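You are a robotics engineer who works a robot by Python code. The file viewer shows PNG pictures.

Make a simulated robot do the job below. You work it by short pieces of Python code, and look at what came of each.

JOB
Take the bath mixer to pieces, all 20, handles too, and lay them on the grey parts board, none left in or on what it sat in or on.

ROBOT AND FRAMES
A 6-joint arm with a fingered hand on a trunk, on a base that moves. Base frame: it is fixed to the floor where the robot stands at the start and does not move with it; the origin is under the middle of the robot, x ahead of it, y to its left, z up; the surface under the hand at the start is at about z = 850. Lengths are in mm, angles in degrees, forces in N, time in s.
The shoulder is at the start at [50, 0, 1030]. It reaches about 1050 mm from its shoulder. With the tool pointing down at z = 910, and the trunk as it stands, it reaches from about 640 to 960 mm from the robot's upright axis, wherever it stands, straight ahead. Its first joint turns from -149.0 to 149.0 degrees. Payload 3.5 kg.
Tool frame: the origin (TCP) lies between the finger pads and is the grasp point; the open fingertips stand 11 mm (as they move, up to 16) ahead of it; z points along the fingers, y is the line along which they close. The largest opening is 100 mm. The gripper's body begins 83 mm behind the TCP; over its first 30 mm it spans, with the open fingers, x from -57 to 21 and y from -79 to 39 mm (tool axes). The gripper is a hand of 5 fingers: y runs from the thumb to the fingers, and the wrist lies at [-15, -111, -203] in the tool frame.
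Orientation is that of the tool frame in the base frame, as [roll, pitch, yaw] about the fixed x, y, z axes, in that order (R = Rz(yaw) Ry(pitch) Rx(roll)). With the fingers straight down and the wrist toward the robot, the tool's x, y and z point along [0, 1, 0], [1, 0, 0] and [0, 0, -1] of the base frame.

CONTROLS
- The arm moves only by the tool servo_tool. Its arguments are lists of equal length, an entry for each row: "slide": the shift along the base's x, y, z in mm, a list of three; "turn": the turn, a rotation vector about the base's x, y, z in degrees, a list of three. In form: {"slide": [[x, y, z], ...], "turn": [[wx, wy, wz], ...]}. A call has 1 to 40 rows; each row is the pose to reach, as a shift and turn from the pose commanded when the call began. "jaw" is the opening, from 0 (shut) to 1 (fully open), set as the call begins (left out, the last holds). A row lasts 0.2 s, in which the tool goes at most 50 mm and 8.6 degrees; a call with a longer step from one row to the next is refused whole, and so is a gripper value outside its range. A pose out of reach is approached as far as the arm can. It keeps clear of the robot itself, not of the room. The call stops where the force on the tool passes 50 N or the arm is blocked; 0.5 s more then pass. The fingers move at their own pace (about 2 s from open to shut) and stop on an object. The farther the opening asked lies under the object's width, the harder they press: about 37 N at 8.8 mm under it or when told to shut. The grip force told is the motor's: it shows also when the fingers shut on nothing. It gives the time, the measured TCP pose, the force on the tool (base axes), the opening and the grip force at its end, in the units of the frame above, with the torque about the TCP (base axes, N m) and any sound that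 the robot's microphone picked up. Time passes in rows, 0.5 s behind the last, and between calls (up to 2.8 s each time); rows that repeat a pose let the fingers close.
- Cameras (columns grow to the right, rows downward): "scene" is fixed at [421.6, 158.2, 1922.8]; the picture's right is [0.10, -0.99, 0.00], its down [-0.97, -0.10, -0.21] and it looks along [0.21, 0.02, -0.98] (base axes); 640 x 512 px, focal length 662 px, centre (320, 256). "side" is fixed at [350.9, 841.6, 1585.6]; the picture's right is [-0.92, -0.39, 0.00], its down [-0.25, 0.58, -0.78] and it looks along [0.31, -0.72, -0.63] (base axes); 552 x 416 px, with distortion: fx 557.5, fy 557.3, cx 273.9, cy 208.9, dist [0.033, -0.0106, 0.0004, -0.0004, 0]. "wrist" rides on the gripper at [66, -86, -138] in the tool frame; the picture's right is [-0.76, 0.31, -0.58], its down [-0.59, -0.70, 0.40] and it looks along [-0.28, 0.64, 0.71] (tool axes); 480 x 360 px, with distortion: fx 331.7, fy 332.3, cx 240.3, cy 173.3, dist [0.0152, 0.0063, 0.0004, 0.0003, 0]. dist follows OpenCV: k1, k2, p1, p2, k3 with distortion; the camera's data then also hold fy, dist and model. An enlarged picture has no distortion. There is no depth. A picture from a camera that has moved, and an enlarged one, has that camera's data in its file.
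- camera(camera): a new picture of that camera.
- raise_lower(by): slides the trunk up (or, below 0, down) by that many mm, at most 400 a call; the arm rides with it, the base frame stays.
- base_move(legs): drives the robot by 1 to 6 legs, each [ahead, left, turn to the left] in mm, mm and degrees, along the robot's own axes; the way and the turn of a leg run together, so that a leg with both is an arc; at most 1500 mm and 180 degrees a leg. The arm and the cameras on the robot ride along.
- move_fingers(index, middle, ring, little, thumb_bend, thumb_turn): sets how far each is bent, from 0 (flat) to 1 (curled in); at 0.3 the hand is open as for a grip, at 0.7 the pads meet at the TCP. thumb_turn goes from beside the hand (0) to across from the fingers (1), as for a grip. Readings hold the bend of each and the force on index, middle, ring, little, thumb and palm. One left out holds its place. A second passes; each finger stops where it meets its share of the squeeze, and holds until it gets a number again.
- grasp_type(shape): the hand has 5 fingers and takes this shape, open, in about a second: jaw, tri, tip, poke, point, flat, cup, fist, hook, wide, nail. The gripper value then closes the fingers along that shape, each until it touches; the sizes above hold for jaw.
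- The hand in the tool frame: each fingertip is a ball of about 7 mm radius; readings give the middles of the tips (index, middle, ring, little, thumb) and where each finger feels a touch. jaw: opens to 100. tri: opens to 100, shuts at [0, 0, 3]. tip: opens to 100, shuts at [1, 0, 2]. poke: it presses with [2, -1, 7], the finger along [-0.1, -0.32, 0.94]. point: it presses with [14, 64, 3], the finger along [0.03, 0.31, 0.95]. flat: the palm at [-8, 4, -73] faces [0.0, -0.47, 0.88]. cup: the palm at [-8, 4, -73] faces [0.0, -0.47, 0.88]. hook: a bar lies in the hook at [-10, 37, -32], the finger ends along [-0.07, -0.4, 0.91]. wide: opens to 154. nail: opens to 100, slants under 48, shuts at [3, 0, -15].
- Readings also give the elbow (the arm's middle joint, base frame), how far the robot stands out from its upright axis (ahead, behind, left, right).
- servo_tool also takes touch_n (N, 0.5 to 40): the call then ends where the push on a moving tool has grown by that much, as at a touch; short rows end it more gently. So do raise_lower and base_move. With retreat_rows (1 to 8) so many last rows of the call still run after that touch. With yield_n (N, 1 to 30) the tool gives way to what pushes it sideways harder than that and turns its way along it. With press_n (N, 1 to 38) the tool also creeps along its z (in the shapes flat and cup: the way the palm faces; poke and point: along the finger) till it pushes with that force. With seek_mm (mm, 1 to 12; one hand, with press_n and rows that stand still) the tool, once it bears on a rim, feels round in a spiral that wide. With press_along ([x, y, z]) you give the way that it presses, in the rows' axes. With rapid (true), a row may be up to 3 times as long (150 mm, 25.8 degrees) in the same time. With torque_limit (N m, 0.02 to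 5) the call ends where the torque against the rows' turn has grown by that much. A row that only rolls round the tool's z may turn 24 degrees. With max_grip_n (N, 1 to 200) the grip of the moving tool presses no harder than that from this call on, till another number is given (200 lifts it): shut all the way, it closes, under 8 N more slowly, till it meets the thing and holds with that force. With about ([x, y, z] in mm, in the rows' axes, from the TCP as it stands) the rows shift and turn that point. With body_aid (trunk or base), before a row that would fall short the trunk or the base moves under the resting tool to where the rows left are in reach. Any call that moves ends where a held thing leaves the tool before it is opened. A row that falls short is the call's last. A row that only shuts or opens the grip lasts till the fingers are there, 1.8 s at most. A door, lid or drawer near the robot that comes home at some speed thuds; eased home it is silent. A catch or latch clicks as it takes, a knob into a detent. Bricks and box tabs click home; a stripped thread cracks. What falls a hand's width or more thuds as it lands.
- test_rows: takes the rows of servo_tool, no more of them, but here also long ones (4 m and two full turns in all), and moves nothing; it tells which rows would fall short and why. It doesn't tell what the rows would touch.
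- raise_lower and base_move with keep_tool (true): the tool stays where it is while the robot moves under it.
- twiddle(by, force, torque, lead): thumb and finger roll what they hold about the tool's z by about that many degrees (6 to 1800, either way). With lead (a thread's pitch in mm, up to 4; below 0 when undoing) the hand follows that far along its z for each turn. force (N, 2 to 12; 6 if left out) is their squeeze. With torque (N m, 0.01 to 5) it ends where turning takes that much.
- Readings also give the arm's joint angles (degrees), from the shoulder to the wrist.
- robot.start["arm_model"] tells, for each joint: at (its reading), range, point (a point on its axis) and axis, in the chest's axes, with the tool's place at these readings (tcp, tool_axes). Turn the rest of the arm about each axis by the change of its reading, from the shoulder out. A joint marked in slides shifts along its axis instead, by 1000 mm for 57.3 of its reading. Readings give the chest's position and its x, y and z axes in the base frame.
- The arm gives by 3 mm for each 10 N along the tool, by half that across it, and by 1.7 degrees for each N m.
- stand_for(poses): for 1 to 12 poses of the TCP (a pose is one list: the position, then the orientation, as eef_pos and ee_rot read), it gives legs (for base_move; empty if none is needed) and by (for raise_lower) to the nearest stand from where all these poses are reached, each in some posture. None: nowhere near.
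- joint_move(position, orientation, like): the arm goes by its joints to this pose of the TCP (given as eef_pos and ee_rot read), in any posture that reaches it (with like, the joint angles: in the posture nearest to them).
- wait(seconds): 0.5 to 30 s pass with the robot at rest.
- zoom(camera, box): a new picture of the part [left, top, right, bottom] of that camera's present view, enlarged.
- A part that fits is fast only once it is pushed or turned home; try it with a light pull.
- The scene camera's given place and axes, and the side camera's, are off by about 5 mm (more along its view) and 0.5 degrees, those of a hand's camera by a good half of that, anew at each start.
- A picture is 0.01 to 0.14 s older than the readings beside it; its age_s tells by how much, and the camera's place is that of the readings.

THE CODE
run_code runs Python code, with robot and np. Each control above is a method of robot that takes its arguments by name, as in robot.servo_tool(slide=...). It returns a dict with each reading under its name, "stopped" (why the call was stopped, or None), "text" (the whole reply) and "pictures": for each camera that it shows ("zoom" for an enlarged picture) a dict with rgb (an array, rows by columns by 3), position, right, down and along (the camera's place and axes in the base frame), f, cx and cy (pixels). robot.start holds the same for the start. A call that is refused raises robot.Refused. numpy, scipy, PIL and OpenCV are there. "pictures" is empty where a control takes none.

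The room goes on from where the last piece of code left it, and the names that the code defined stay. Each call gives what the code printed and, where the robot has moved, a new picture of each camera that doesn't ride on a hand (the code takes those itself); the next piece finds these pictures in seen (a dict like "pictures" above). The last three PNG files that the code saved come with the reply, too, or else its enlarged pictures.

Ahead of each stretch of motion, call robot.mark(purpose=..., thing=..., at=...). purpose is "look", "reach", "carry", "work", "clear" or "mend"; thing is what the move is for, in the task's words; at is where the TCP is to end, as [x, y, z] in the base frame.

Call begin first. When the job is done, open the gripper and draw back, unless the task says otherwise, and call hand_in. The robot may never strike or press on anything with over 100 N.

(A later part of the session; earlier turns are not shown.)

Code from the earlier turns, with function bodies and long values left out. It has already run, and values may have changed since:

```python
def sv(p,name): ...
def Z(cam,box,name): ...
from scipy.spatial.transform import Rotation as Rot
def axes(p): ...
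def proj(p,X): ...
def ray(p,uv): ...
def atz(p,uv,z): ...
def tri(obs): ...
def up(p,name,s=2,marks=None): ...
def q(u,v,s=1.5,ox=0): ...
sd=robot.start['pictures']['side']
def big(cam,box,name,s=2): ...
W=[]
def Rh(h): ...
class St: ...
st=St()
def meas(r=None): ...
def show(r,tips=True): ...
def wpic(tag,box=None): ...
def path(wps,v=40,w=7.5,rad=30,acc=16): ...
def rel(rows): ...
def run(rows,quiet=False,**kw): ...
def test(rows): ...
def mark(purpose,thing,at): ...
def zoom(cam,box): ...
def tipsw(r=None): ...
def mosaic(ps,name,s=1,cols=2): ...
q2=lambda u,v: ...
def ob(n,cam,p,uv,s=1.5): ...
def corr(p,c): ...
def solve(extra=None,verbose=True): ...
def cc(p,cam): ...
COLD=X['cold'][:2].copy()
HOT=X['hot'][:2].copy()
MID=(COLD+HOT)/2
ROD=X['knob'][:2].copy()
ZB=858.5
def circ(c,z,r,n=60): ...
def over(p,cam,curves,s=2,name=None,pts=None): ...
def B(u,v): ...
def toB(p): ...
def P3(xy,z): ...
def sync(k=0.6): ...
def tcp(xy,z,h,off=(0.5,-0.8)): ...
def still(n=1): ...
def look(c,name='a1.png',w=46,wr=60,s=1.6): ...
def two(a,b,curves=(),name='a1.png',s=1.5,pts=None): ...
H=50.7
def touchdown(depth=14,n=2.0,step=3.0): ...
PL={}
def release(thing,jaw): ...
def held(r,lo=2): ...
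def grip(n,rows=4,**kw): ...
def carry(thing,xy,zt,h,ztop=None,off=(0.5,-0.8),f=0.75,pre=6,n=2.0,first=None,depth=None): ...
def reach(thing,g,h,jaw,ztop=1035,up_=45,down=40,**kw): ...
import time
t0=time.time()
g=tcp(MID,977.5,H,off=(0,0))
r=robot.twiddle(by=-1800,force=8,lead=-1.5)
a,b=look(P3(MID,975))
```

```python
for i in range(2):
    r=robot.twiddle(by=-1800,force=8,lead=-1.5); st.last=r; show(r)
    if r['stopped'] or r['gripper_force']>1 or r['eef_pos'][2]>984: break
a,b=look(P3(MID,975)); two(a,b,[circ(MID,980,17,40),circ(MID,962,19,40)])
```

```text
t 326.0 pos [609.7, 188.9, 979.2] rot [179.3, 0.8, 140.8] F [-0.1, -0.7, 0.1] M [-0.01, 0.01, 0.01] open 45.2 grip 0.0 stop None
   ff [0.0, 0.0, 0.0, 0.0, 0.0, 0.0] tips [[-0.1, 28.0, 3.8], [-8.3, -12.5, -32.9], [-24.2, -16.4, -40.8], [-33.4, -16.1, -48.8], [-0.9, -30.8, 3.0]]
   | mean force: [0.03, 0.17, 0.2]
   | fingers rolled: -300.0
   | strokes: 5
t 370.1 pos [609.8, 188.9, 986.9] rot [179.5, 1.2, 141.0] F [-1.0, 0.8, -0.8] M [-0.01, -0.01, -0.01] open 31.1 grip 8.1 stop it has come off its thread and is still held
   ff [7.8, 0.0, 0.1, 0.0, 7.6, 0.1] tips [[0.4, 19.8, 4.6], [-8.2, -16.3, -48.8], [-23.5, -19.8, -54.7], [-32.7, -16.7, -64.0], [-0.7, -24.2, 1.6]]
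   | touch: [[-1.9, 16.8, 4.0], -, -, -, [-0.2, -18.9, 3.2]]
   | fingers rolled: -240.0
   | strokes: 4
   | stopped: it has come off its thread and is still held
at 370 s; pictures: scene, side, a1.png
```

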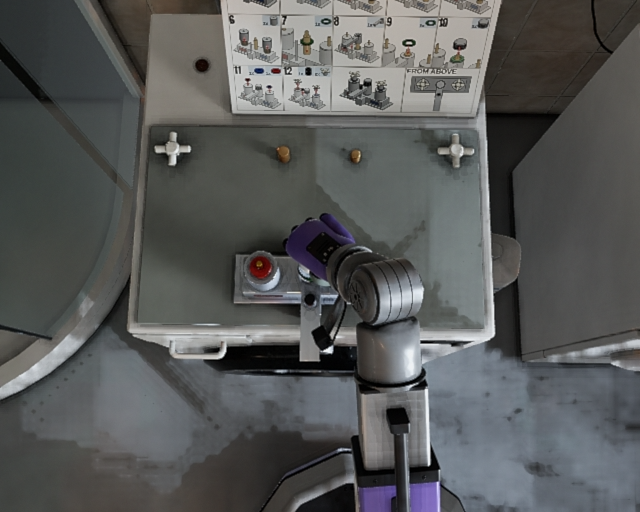

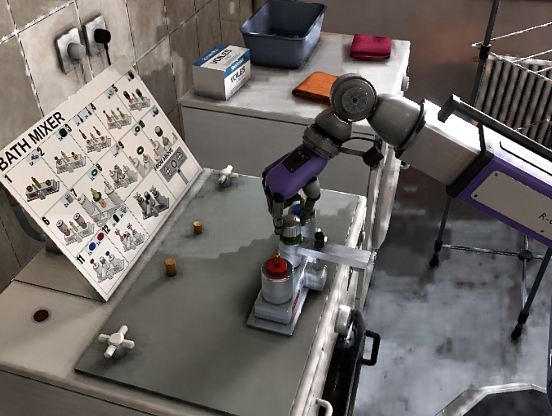

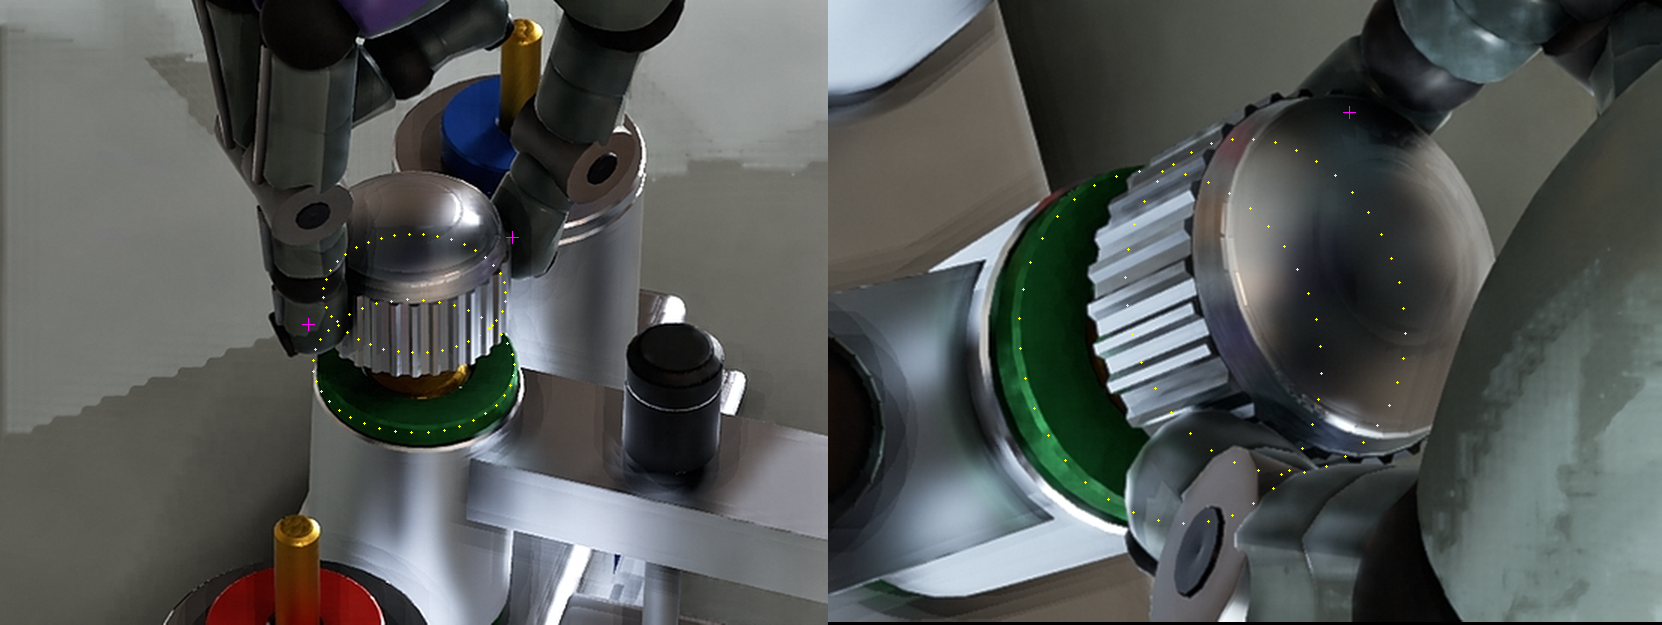

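```python
st.p,st.R=meas()
def carry(thing,xy,zt,h,ztop=None,off=(0.5,-0.8),f=0.75,pre=6,n=2.0,first=None,depth=None,rad0=12,R=None):
    PL[thing]=np.array(xy); g=tcp(xy,zt,h,off); mark('carry',thing,g); R=Rh(h) if R is None else R
    ztop=st.p[2] if ztop is None else ztop
    wps=[(P3((1-f)*st.p[:2]+f*g[:2],ztop),R),(g+[0,0,40],None),(g+[0,0,pre],None)]; rad=[70,25]; acc=16
    if first is not None: wps=[(P3(st.p[:2],first),None)]+wps; rad=[rad0]+rad; acc=(7,16)
    r=run(path(wps,rad=rad,acc=acc),quiet=True)
    if r['stopped']: show(r); return r
    sync(1.0)
    return touchdown(depth or (st.p[2]-zt+6),n)
r=carry('spout cap',B(100,-240),870.4,H,first=1018,off=(0,-2))
a,b=look(P3(PL['spout cap'],868)); two(a,b,[circ(PL['spout cap'],ZB,18,30)])
zz=zoom('side',[262,195,354,265]); over(zz,'sd',[circ(MID,963,18,30),circ(MID,959,19.5,30),circ(ROD,980,6.5,20),circ(COLD,963,16,30),circ(COLD,988,3,12)],2,'a2.png')
```

```text
t 374.8 pos [731.2, -43.4, 872.6] rot [180.0, 0.1, 140.9] F [-0.3, -0.5, -0.1] M [0.01, 0.01, 0.01] open 27.5 grip 14.7 stop stopped in row 3: the force on the tool changed by as much as was asked; the commanded pose now lies on the row's line, as far along as the tool got
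   ff [14.3, 0.0, 0.0, 0.0, 14.5, 0.0] tips [[1.8, 19.3, 4.2], [-8.2, -16.3, -48.8], [-23.5, -19.8, -54.7], [-32.7, -16.7, -64.0], [2.4, -24.0, 3.5]]
   | touch: [[2.2, 16.3, 3.2], -, -, -, [3.6, -19.4, 3.4]]
   | joints allow a turn about the tool's z of: [160.0, 0.0]
   | stopped in row 3: the force on the tool changed by as much as was asked; the commanded pose now lies on the row's line, as far along as the tool got
at 375 s; pictures: scene, side, a1.png, a2.png
```

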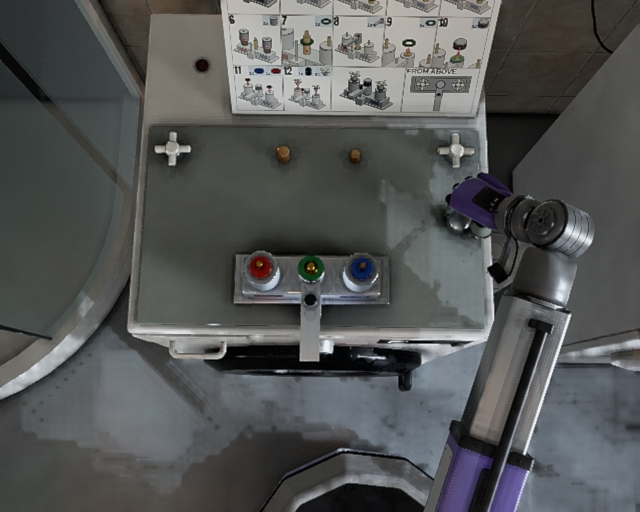

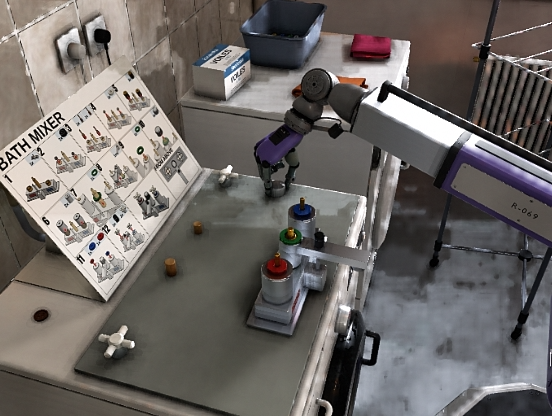

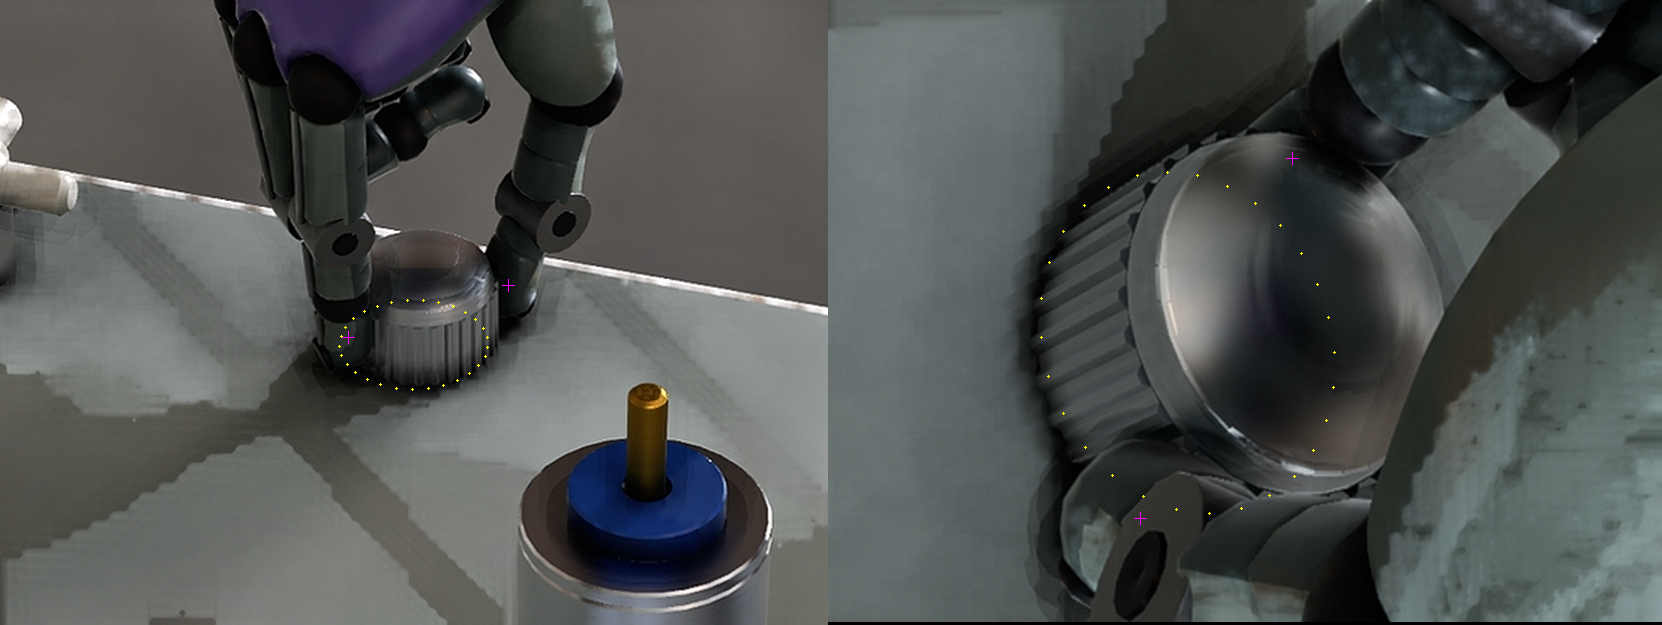

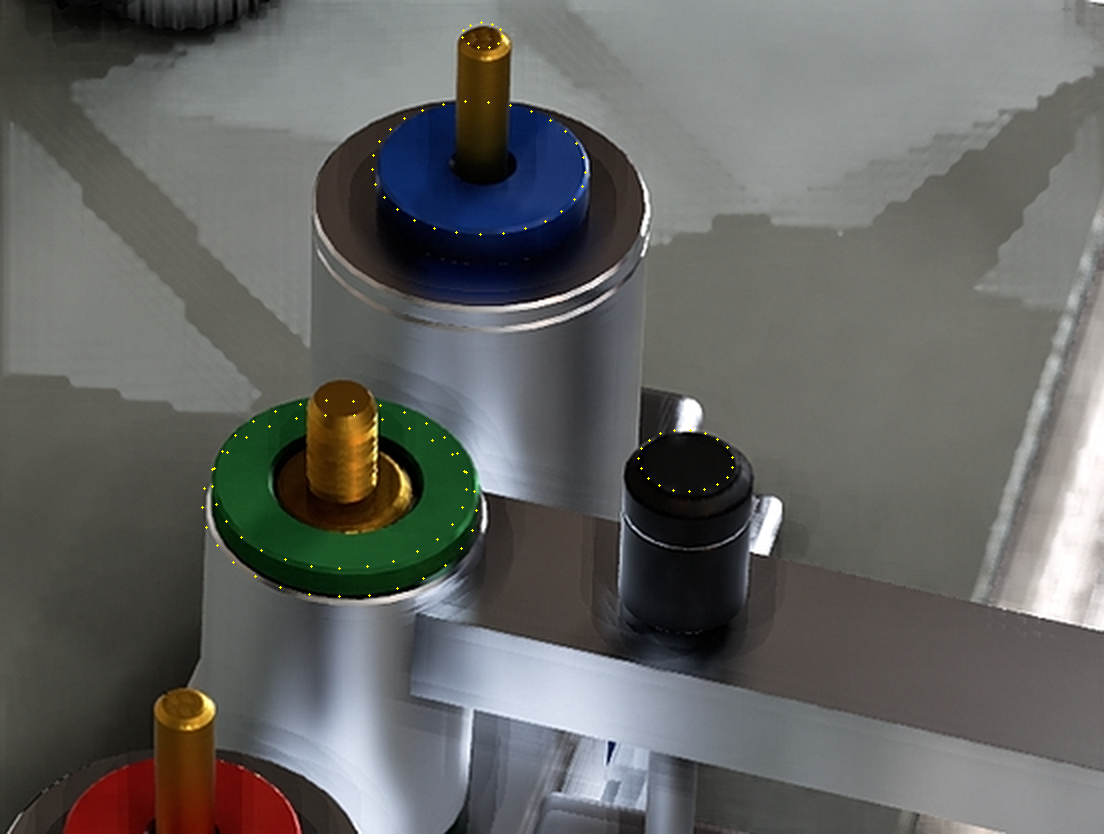

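```python
zz=zoom('scene',[240,235,380,325]); over(zz,'sc',[circ(MID,979,4,12),circ(MID,963,18.5,30),circ(ROD,980,6.5,20),circ(COLD,963,16,30),circ(COLD,988,3,12),circ(HOT,963,16,30),circ(HOT,988,3,12)],2,'a2.png')
release('spout cap',0.46)
g=tcp(ROD,972.5,H,off=(0.3,0))
r=reach('diverter knob',g,H,0.32,ztop=1020)
a,b=look(P3(ROD,970)); two(a,b,[circ(ROD,980,6.5,20)])
```

```text
t 384.0 pos [563.0, 181.8, 971.8] rot [179.7, -0.2, 140.7] F [0.0, 0.5, 1.0] M [0.0, 0.0, 0.0] open 28.2 grip 0.0 stop None
   ff [0.0, 0.0, 0.0, 0.0, 0.1, 0.0] tips [[-0.3, 22.5, 3.5], [-8.8, -11.6, -31.8], [-23.3, -15.4, -41.4], [-32.4, -15.5, -49.4], [0.2, -23.6, 3.2]]
   | joints allow a turn about the tool's z of: [120.0, -20.0]
at 384 s; pictures: scene, side, a2.png, a1.png
```

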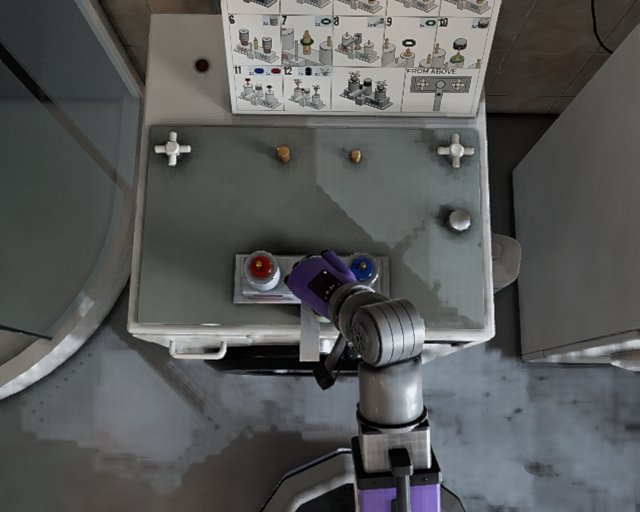

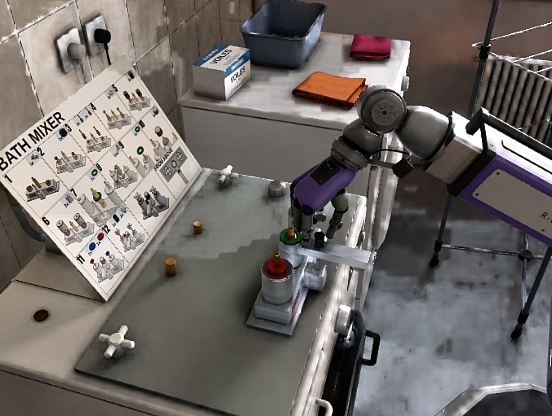

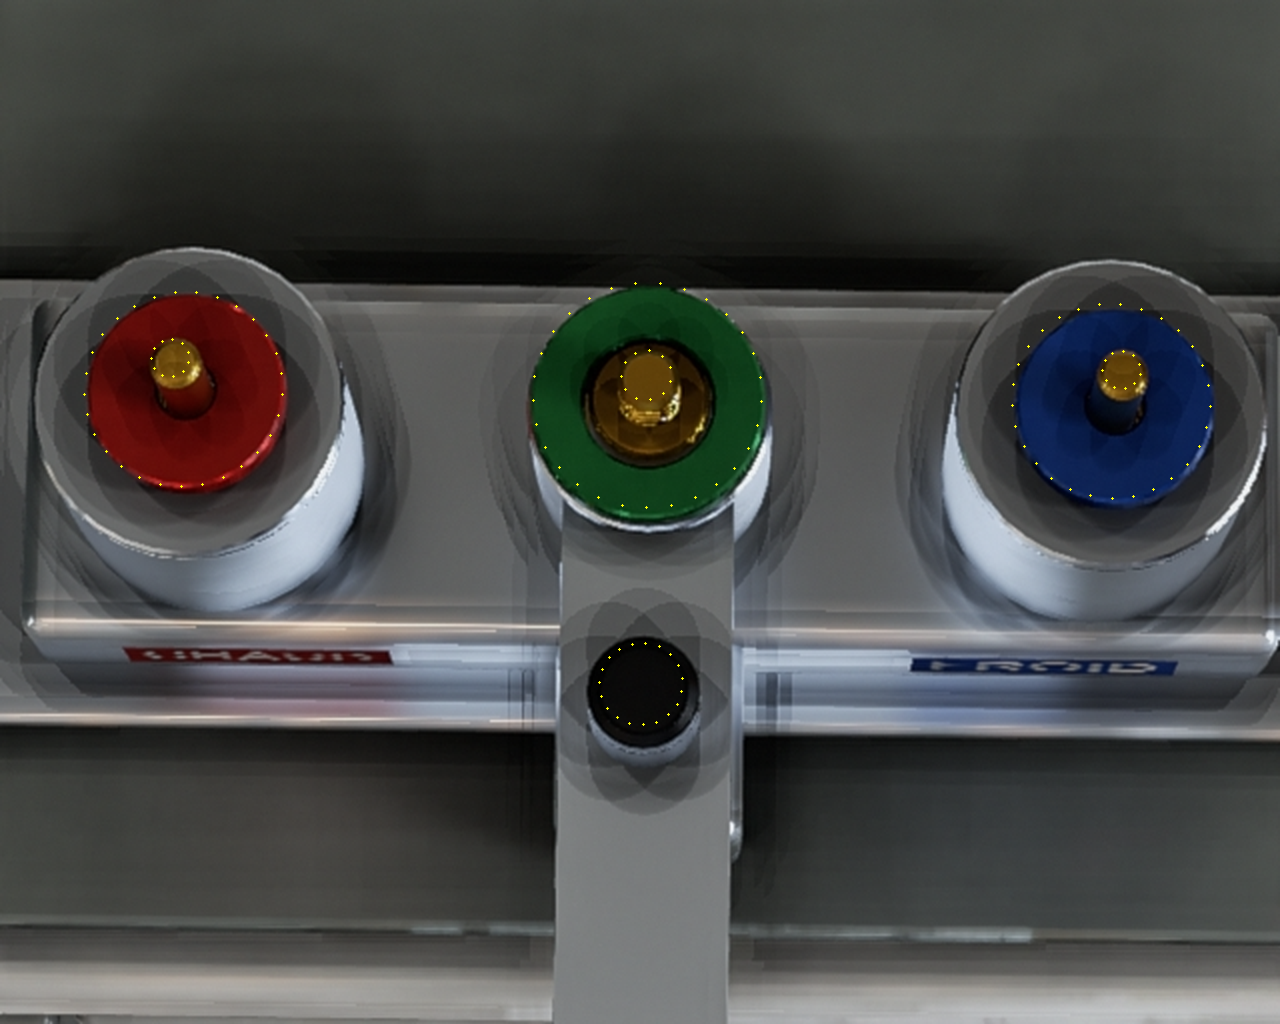

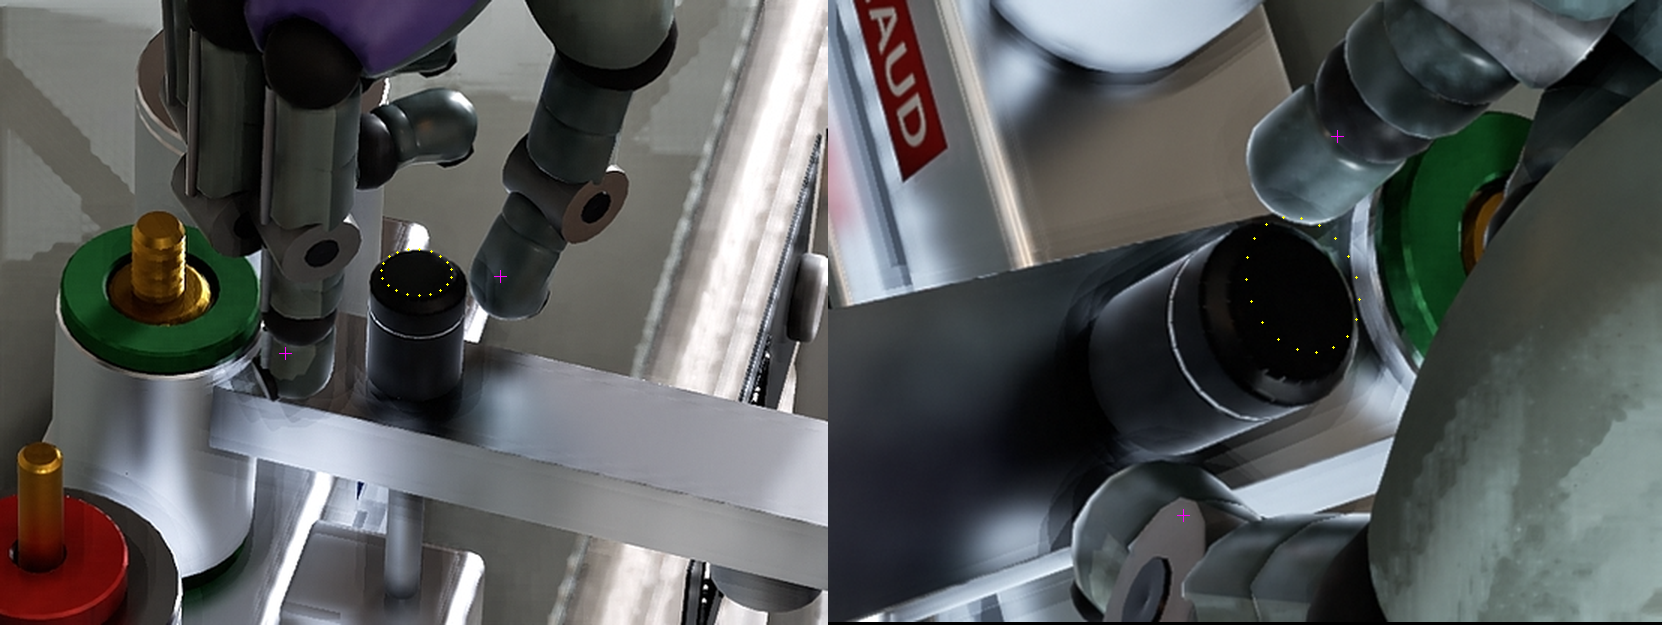

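```python
p=W[0]; pp,RR=p['pose']
CT=RR.inv().apply(p['position']-pp); CR=RR.inv()*Rot.from_matrix(axes(p).T)
L=[]
for p in W:
    pp,RR=p['pose']; L.append(np.r_[RR.inv().apply(p['position']-pp),(CR.inv()*RR.inv()*Rot.from_matrix(axes(p).T)).as_rotvec(degrees=True)])
L=np.array(L); print(np.median(L,0)); print(L[-8:])
CT=np.median(L,0)[:3]
def now(p=None):
    p=p or robot.camera(camera='wrist')['pictures']['wrist']
    R=Rot.from_matrix(axes(p).T)*CR.inv(); return np.array(p['position'])-R.apply(CT),R
print(now()[0],now()[1].as_euler('xyz',degrees=True),st.p)
```

```text
[  66.27  -86.86 -137.34   -0.09    0.09   -0.04]
[[  66.93  -87.48 -137.69   -0.06    0.18   -0.01]
 [  66.93  -87.48 -137.69   -0.06    0.18   -0.01]
 [  67.09  -87.73 -136.81    0.01    0.18   -0.03]
 [  67.09  -87.73 -136.81    0.01    0.18   -0.03]
 [  65.57  -86.47 -136.91   -0.02    0.09    0.13]
 [  65.57  -86.47 -136.91   -0.02    0.09    0.13]
 [  66.95  -87.95 -134.83   -0.19    0.09   -0.04]
 [  66.95  -87.95 -134.83   -0.19    0.09   -0.04]]
[561.94 180.77 969.3 ] [179.81  -0.05 140.59] [559.11 180.94 972.5 ]
at 384 s; pictures: none, as the robot has not moved
```

```python
def sync(k=1.0):
    p,R=now(); st.p=st.p+k*(p-st.p)
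sync()
g=tcp(ROD,972.5,H,off=(0.3,0)); mark('reach','diverter knob',g)
r=run([(g,Rh(H))],quiet=True); print(now()[0])
r=grip(15); zg=now()[0][2]
if held(r,9):
    mark('work','diverter knob',st.p+[0,0,26])
    r=run(path([(st.p+[0,0,26],None)],v=8,acc=4),touch_n=12)
def tipsw(r=None):
    r=r or st.last; p,R=now(); return np.array([R.apply(r['fingertips'][i])+p for i in (0,4)])
a,b=look(P3(ROD,980)); two(a,b,[circ(ROD,957,9,20)])
```

```text
[556.8  182.88 974.99]
t 386.7 pos [557.0, 183.1, 973.5] rot [179.7, -0.1, 140.7] F [-1.8, 0.0, 0.7] M [-0.03, 0.06, 0.03] open 18.4 grip 7.6 stop None
   ff [11.4, 0.0, 0.1, 0.0, 12.0, 0.1] tips [[1.1, 12.8, 2.1], [-8.5, -16.6, -42.3], [-22.9, -19.4, -50.0], [-31.0, -17.9, -60.6], [1.3, -12.6, 3.7]]
   | mean force: [-0.52, -0.26, 0.0]
   | touch: [[0.8, 9.3, 3.1], -, -, -, [-0.9, -8.7, 2.4]]
   | joints allow a turn about the tool's z of: [120.0, -20.0]
t 388.4 pos [557.0, 182.3, 1000.3] rot [179.7, -0.1, 140.7] F [0.0, 0.5, -0.1] M [0.0, 0.03, 0.0] open 10.8 grip 6.4 stop None
   ff [5.7, 0.0, 0.1, 0.1, 6.0, 0.0] tips [[1.1, 12.8, 2.1], [-8.1, -15.7, -50.0], [-22.6, -20.2, -55.1], [-31.9, -16.9, -62.4], [-0.2, -13.7, 2.8]]
   | touch: [[-1.0, 9.1, 2.6], -, -, -, [-0.9, -8.5, 2.4]]
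   | joints allow a turn about the tool's z of: [110.0, -20.0]
   | heard: pop
at 388 s; pictures: scene, side, a1.png
```

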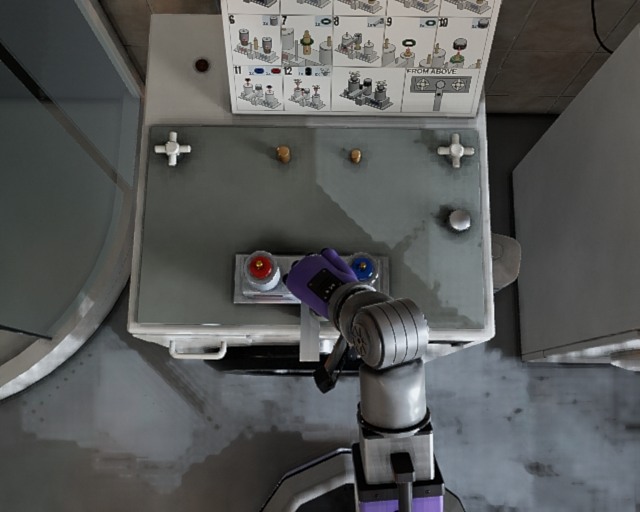

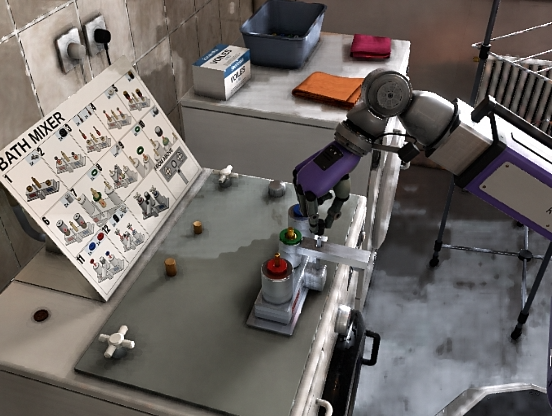

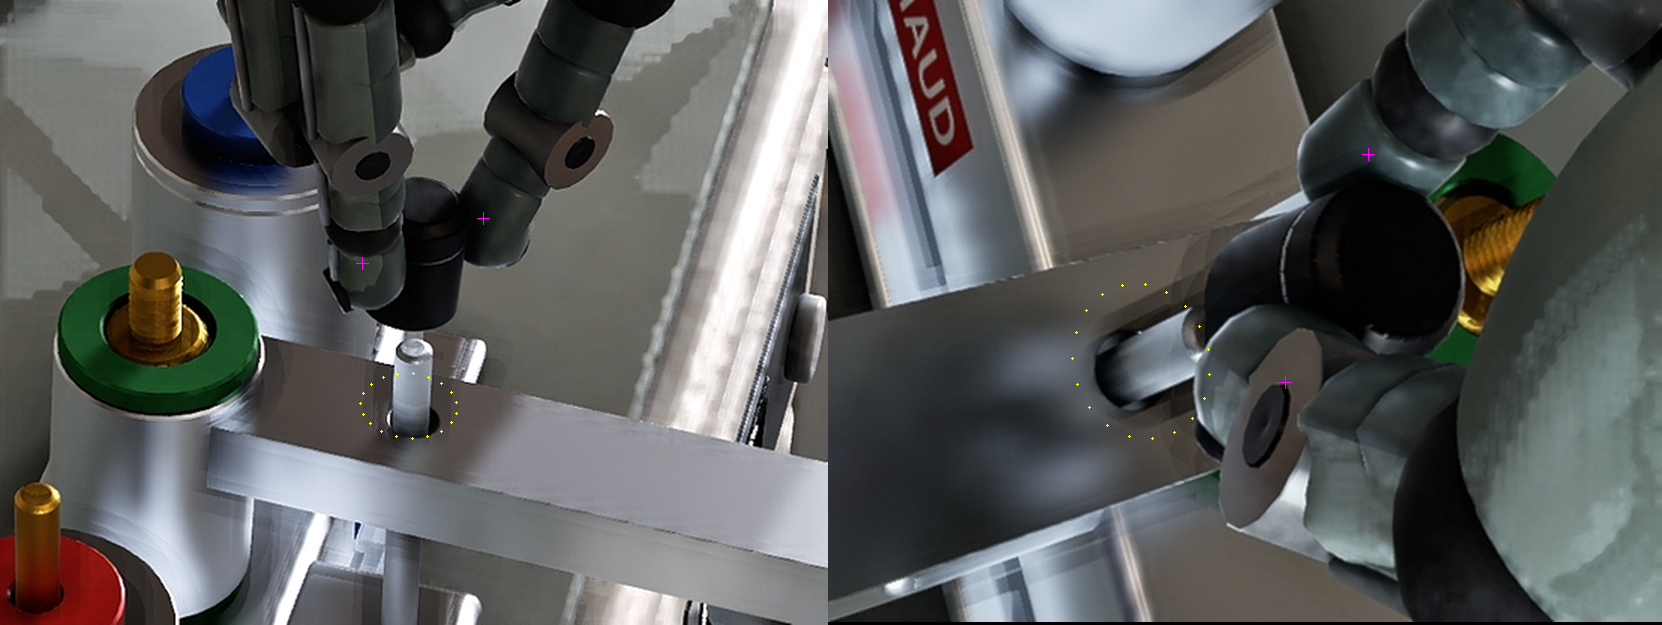

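```python
r=carry('diverter knob',B(40,-248),875.5,H,first=1022,ztop=1022,off=(0,0),rad0=15)
a,b=look(P3(PL['diverter knob'],868)); two(a,b,[circ(PL['diverter knob'],ZB,9,20)])
```

```text
t 393.0 pos [671.5, -54.5, 876.0] rot [179.7, -0.2, 140.7] F [-0.2, -0.2, -0.7] M [0.02, -0.03, -0.01] open 7.3 grip 9.0 stop stopped in row 5: the force on the tool changed by as much as was asked; the commanded pose now lies on the row's line, as far along as the tool got
   ff [7.5, 0.0, 0.0, 0.0, 7.6, 0.0] tips [[2.1, 10.7, 2.5], [-8.1, -15.7, -50.0], [-22.6, -20.2, -55.1], [-31.9, -16.9, -62.4], [0.9, -13.1, 2.4]]
   | touch: [[-0.2, 7.5, 2.2], -, -, -, [-1.1, -8.7, 2.9]]
   | joints allow a turn about the tool's z of: [160.0, 0.0]
   | stopped in row 5: the force on the tool changed by as much as was asked; the commanded pose now lies on the row's line, as far along as the tool got
at 393 s; pictures: scene, side, a1.png
```

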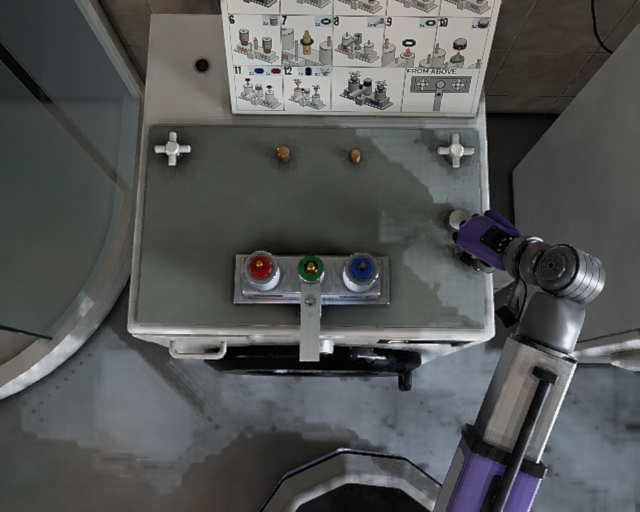

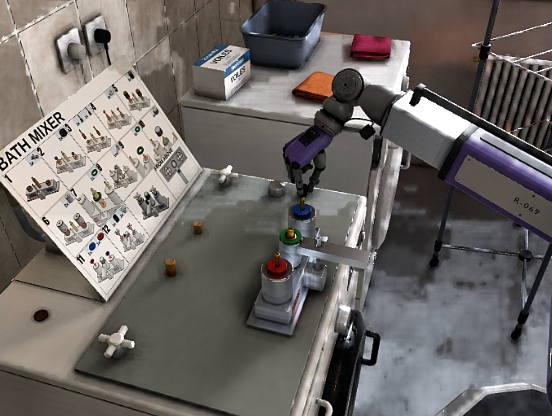

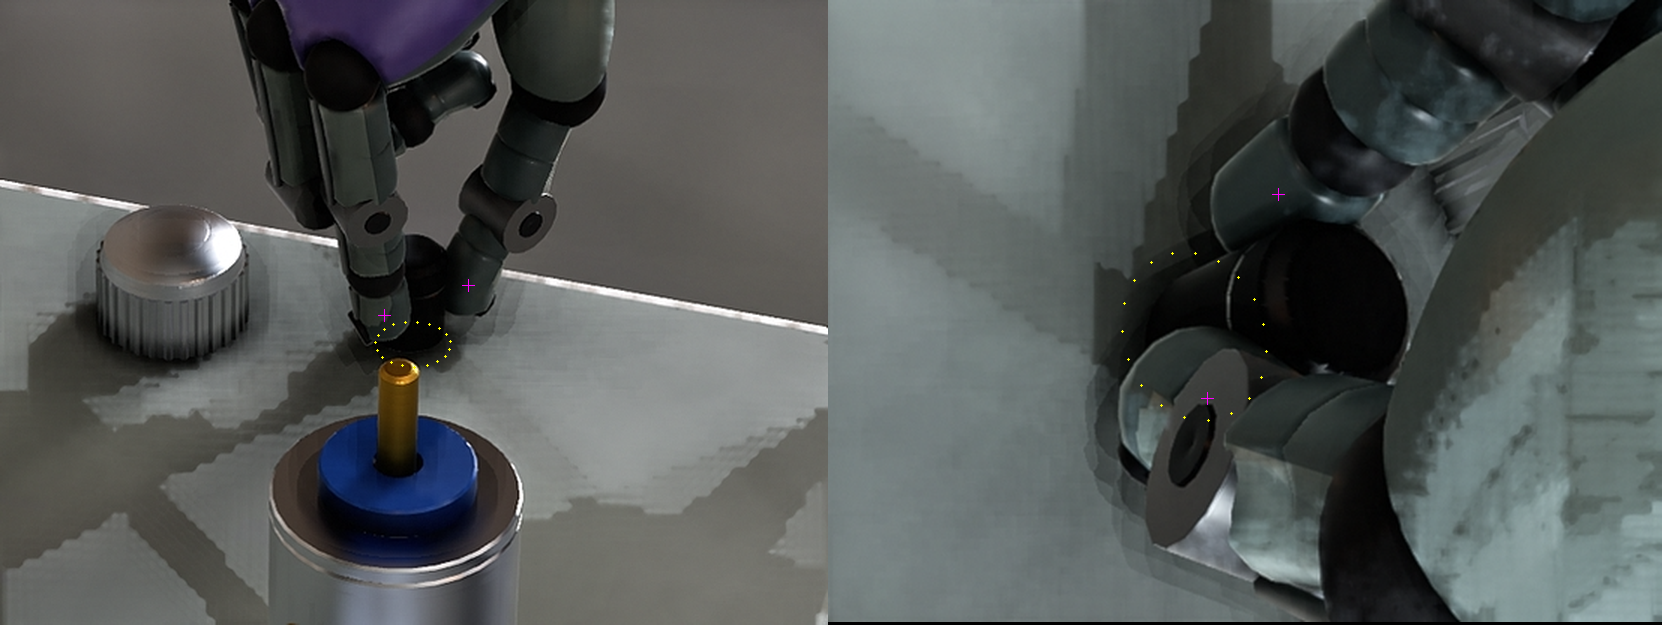

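```python
mark('clear','diverter knob',st.p)
r=robot.grasp_type(shape='nail'); st.last=r; show(r)
g=tcp(COLD,985,H,off=(1,0))
mark('reach','blue ring',g); p0=st.p.copy()
r=run(path([(p0+[0,0,50],None),(P3(0.7*p0[:2]+0.3*g[:2],1015),None),(P3(g[:2],1015),Rh(H)),(g,None)],rad=[25,60,18],acc=(16,10)),jaw=0.43)
print(now()[0])
a,b=look(P3(COLD,970)); two(a,b,[circ(COLD,963,16,30)])
```

```text
t 393.9 pos [671.5, -54.4, 876.1] rot [179.7, -0.2, 140.7] F [0.2, 0.2, -0.4] M [0.02, 0.03, -0.01] open 97.6 grip 0.1 stop None
   ff [0.0, 0.1, 0.0, 0.0, 0.1, 0.0] tips [[0.6, 52.7, 0.1], [-8.4, -11.8, -34.1], [-23.7, -18.0, -43.2], [-31.8, -16.5, -53.2], [1.0, -54.3, 3.8]]
t 396.5 pos [617.1, 110.2, 984.6] rot [-180.0, 0.1, 140.7] F [-0.4, -0.2, -0.2] M [-0.02, 0.0, -0.01] open 43.3 grip 0.1 stop None
   ff [0.0, 0.0, 0.0, 0.1, 0.0, 0.1] tips [[2.0, 28.8, -13.8], [-9.1, -11.5, -32.5], [-23.2, -16.2, -40.9], [-32.6, -16.5, -48.8], [2.0, -28.6, -13.3]]
   | joints allow a turn about the tool's z of: [130.0, -10.0]
[615.98 111.12 984.33]
at 396 s; pictures: scene, side, a1.png
```

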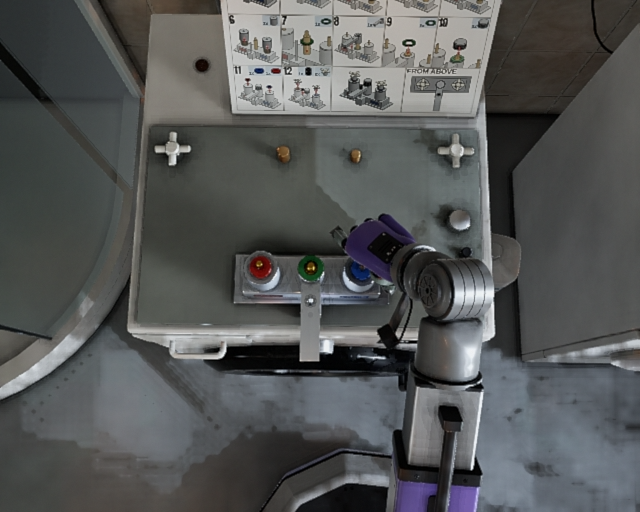

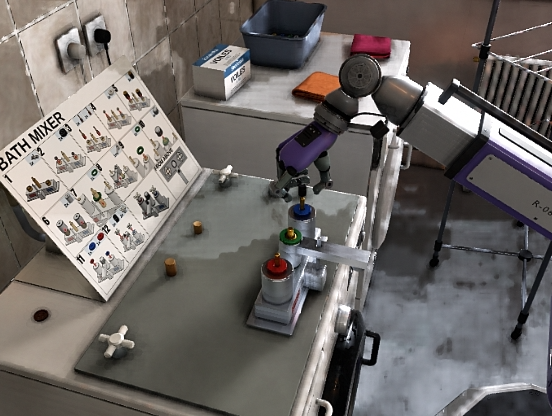

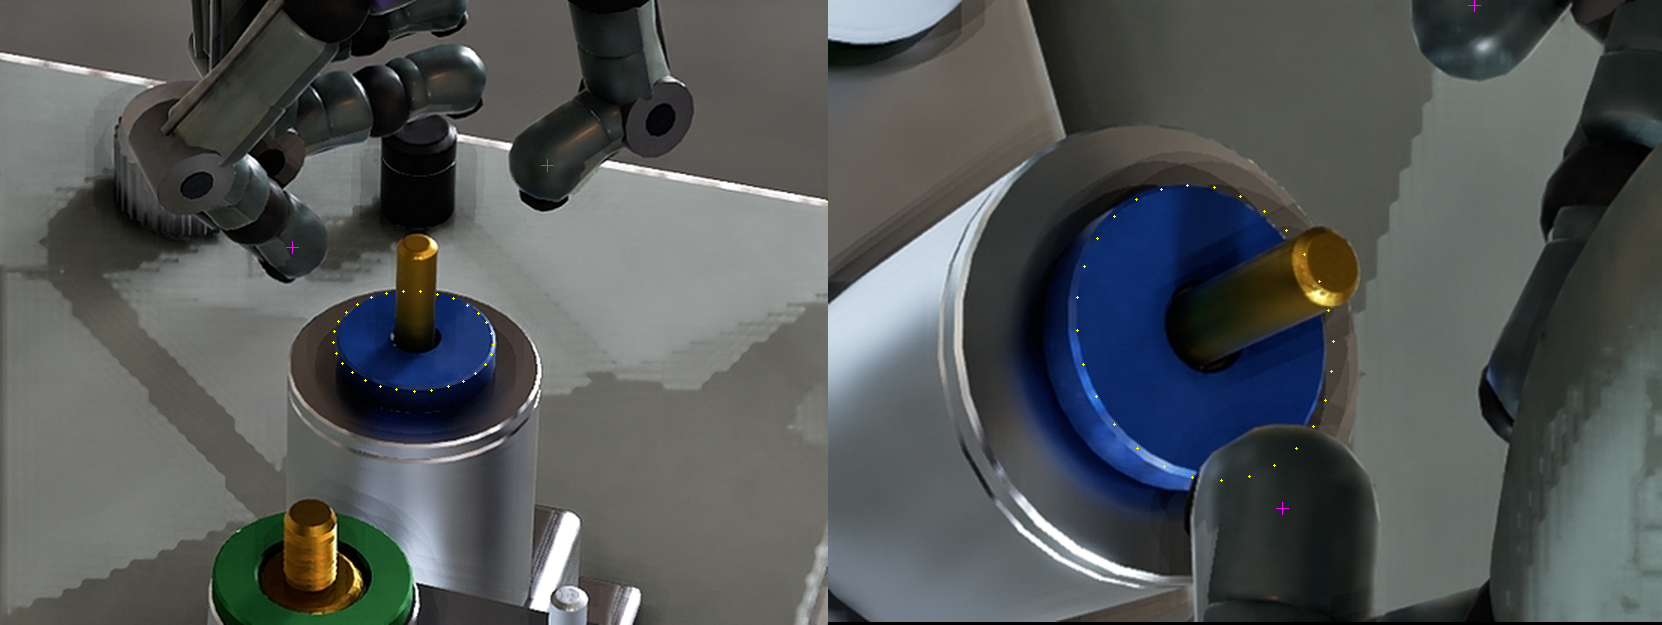

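```python
T=tipsw(); pn,Rn=now()
u,v=proj(cc(sd,'sd'),T.mean(0)); a=zoom('side',[u-26,v-19,u+26,v+19])
grid=[]
for i,sg in ((0,-1),(1,1)):
    for dy in (0,5):
        for dz in (5,10): grid.append(T[i]+Rn.apply([0,sg*dy,dz]))
over(a,'sd',[np.array(grid)],2,'a1.png',pts=T)
p0=wpic('full'); over(p0,'w',[np.array(grid)],2,'a2.png',pts=T)
```

```text
at 396 s; pictures: a1.png, a2.png
```

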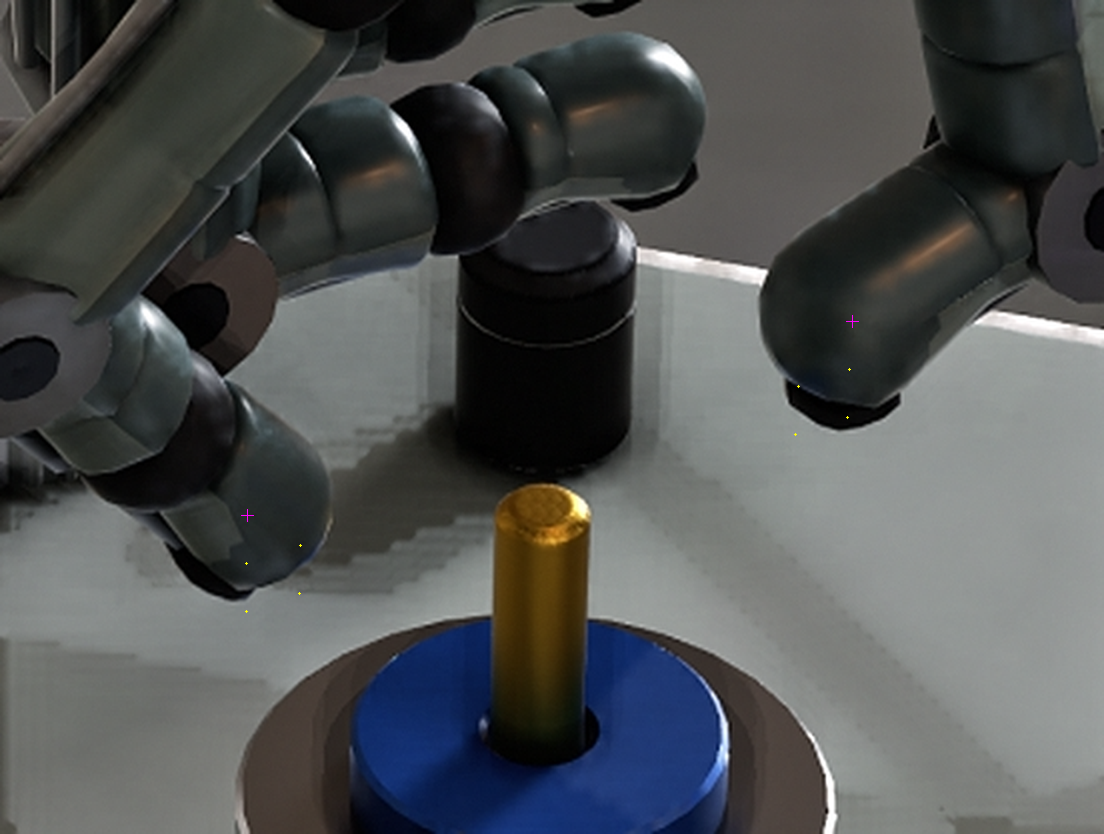

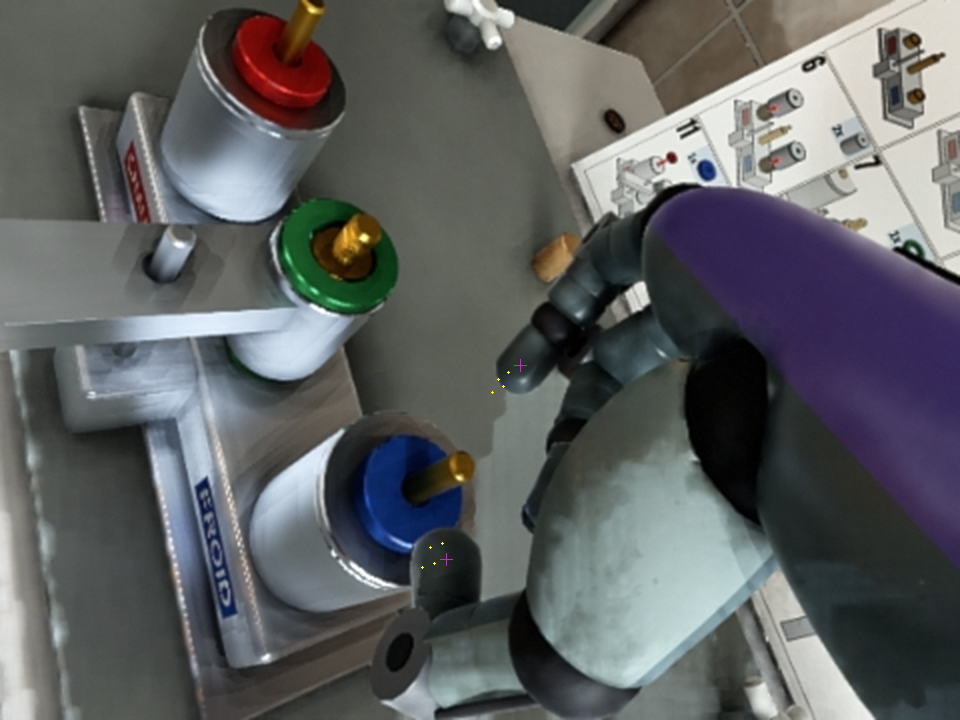

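```python
sync()
g=tcp(COLD,966.5,H,off=(0.3,-0.3)); mark('reach','blue ring',g)
r=robot.grasp_type(shape='tip'); st.last=r
r=run(path([(g+[0,0,8],Rh(H)),(g+[0,0,1.0],None)],v=3.2,acc=3),jaw=0.38)
print(now()[0])
a,b=look(P3(COLD,962),w=36,wr=50); two(a,b,[circ(COLD,963,16,30),circ(COLD,956.5,24.5,40)])
```

```text
t 399.3 pos [616.3, 109.1, 968.6] rot [179.9, 0.1, 140.7] F [0.0, 0.0, -0.5] M [-0.02, 0.0, 0.0] open 42.3 grip 6.9 stop None
   ff [0.0, 0.0, 0.0, 0.1, 0.0, 0.0] tips [[1.6, 25.4, 4.1], [-8.8, -10.5, -31.9], [-23.2, -16.2, -40.9], [-32.6, -16.5, -48.8], [0.3, -30.1, 2.8]]
   | joints allow a turn about the tool's z of: [130.0, -10.0]
[616.29 109.94 967.64]
at 399 s; pictures: scene, side, a1.png
```

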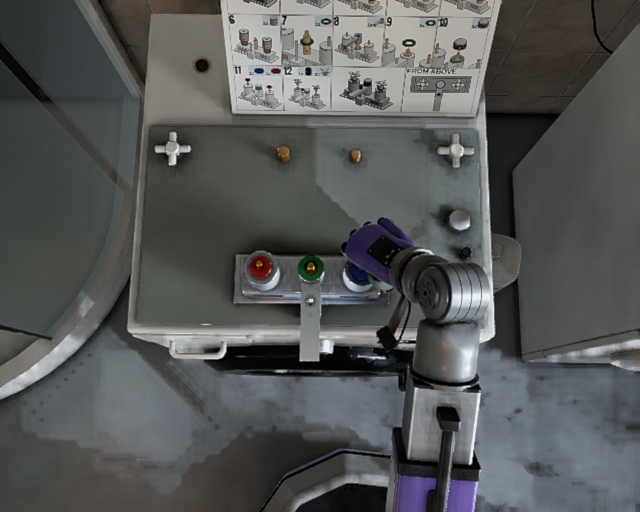

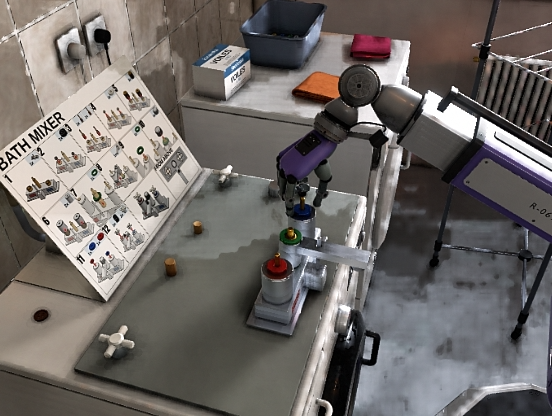

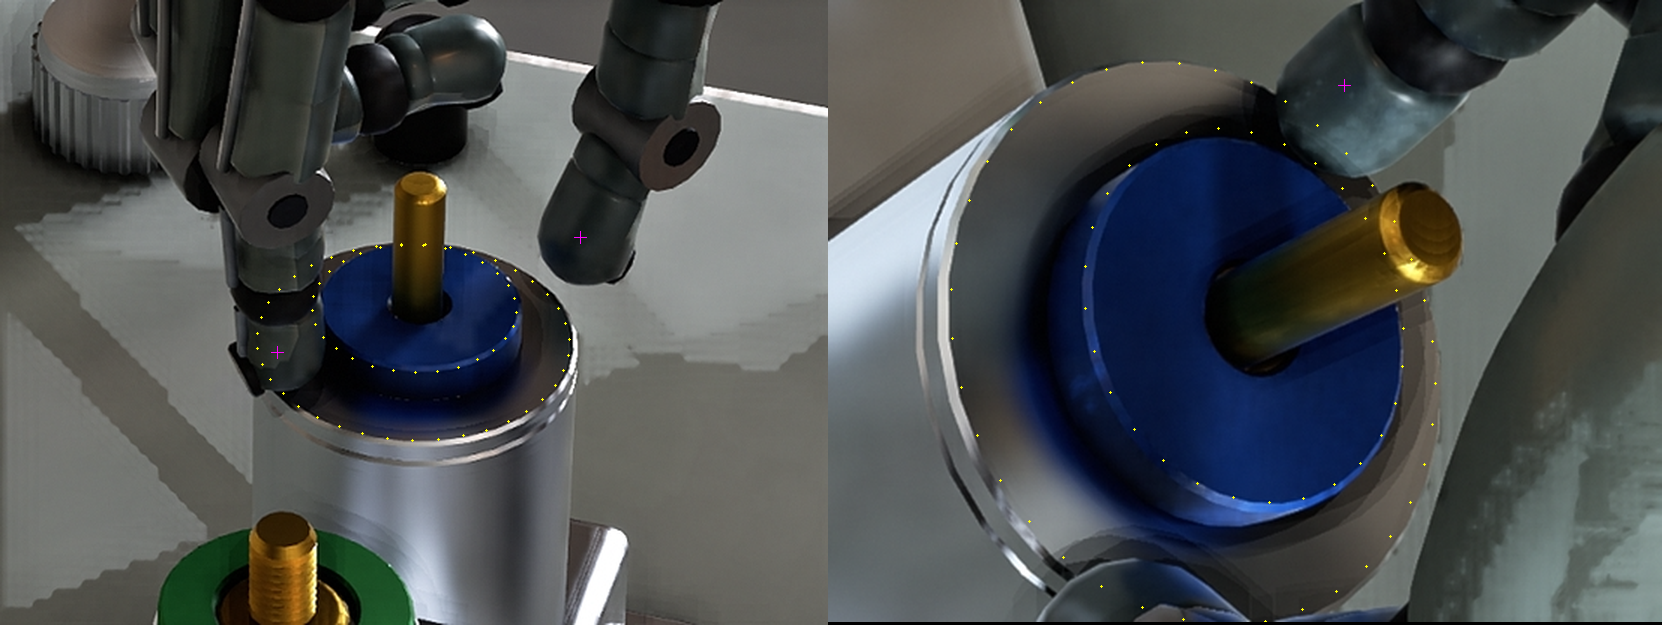

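```python
g=st.p+[0,0.7,-2.0]
r=run([(g,st.R)]*5,jaw=0.0,max_grip_n=7); print(now()[0])
if not held(r,4): r=run(still(3))
zg=now()[0][2]
if held(r,3):
    mark('work','blue ring',st.p+[0,0,16])
    r=run(path([(st.p+[0,0,16],None)],v=8,acc=5))
a,b=look(P3(COLD,975),w=36,wr=50); two(a,b,[circ(COLD,956.5,24.5,40)])
```

```text
t 400.8 pos [615.9, 110.6, 967.7] rot [179.9, 0.1, 140.7] F [0.7, 1.0, 2.7] M [0.02, 0.02, -0.07] open 24.3 grip 6.8 stop None
   ff [9.2, 0.0, 0.0, 0.0, 8.4, 0.1] tips [[-0.2, 19.2, 4.2], [-9.1, -13.9, -37.8], [-23.4, -17.2, -46.7], [-32.4, -17.3, -53.4], [0.0, -23.1, 3.3]]
   | mean force: [-0.12, 0.2, 3.19]
   | touch: [[2.3, 16.3, 3.8], -, -, -, [0.6, -20.7, 8.0]]
   | joints allow a turn about the tool's z of: [130.0, -10.0]
[616.89 110.72 967.78]
t 402.1 pos [617.3, 111.6, 981.1] rot [-180.0, 0.1, 140.7] F [-0.1, -0.2, 0.1] M [-0.03, 0.0, 0.03] open 24.6 grip 3.0 stop None
   ff [3.5, 0.0, 0.0, 0.0, 3.6, 0.0] tips [[-0.2, 19.2, 4.2], [-8.7, -15.2, -43.4], [-22.9, -18.1, -51.0], [-32.1, -16.8, -57.9], [0.0, -23.1, 3.3]]
   | touch: [[1.2, 14.0, 3.9], -, -, -, [1.3, -16.7, 4.6]]
   | joints allow a turn about the tool's z of: [130.0, -10.0]
at 402 s; pictures: scene, side, a1.png
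```

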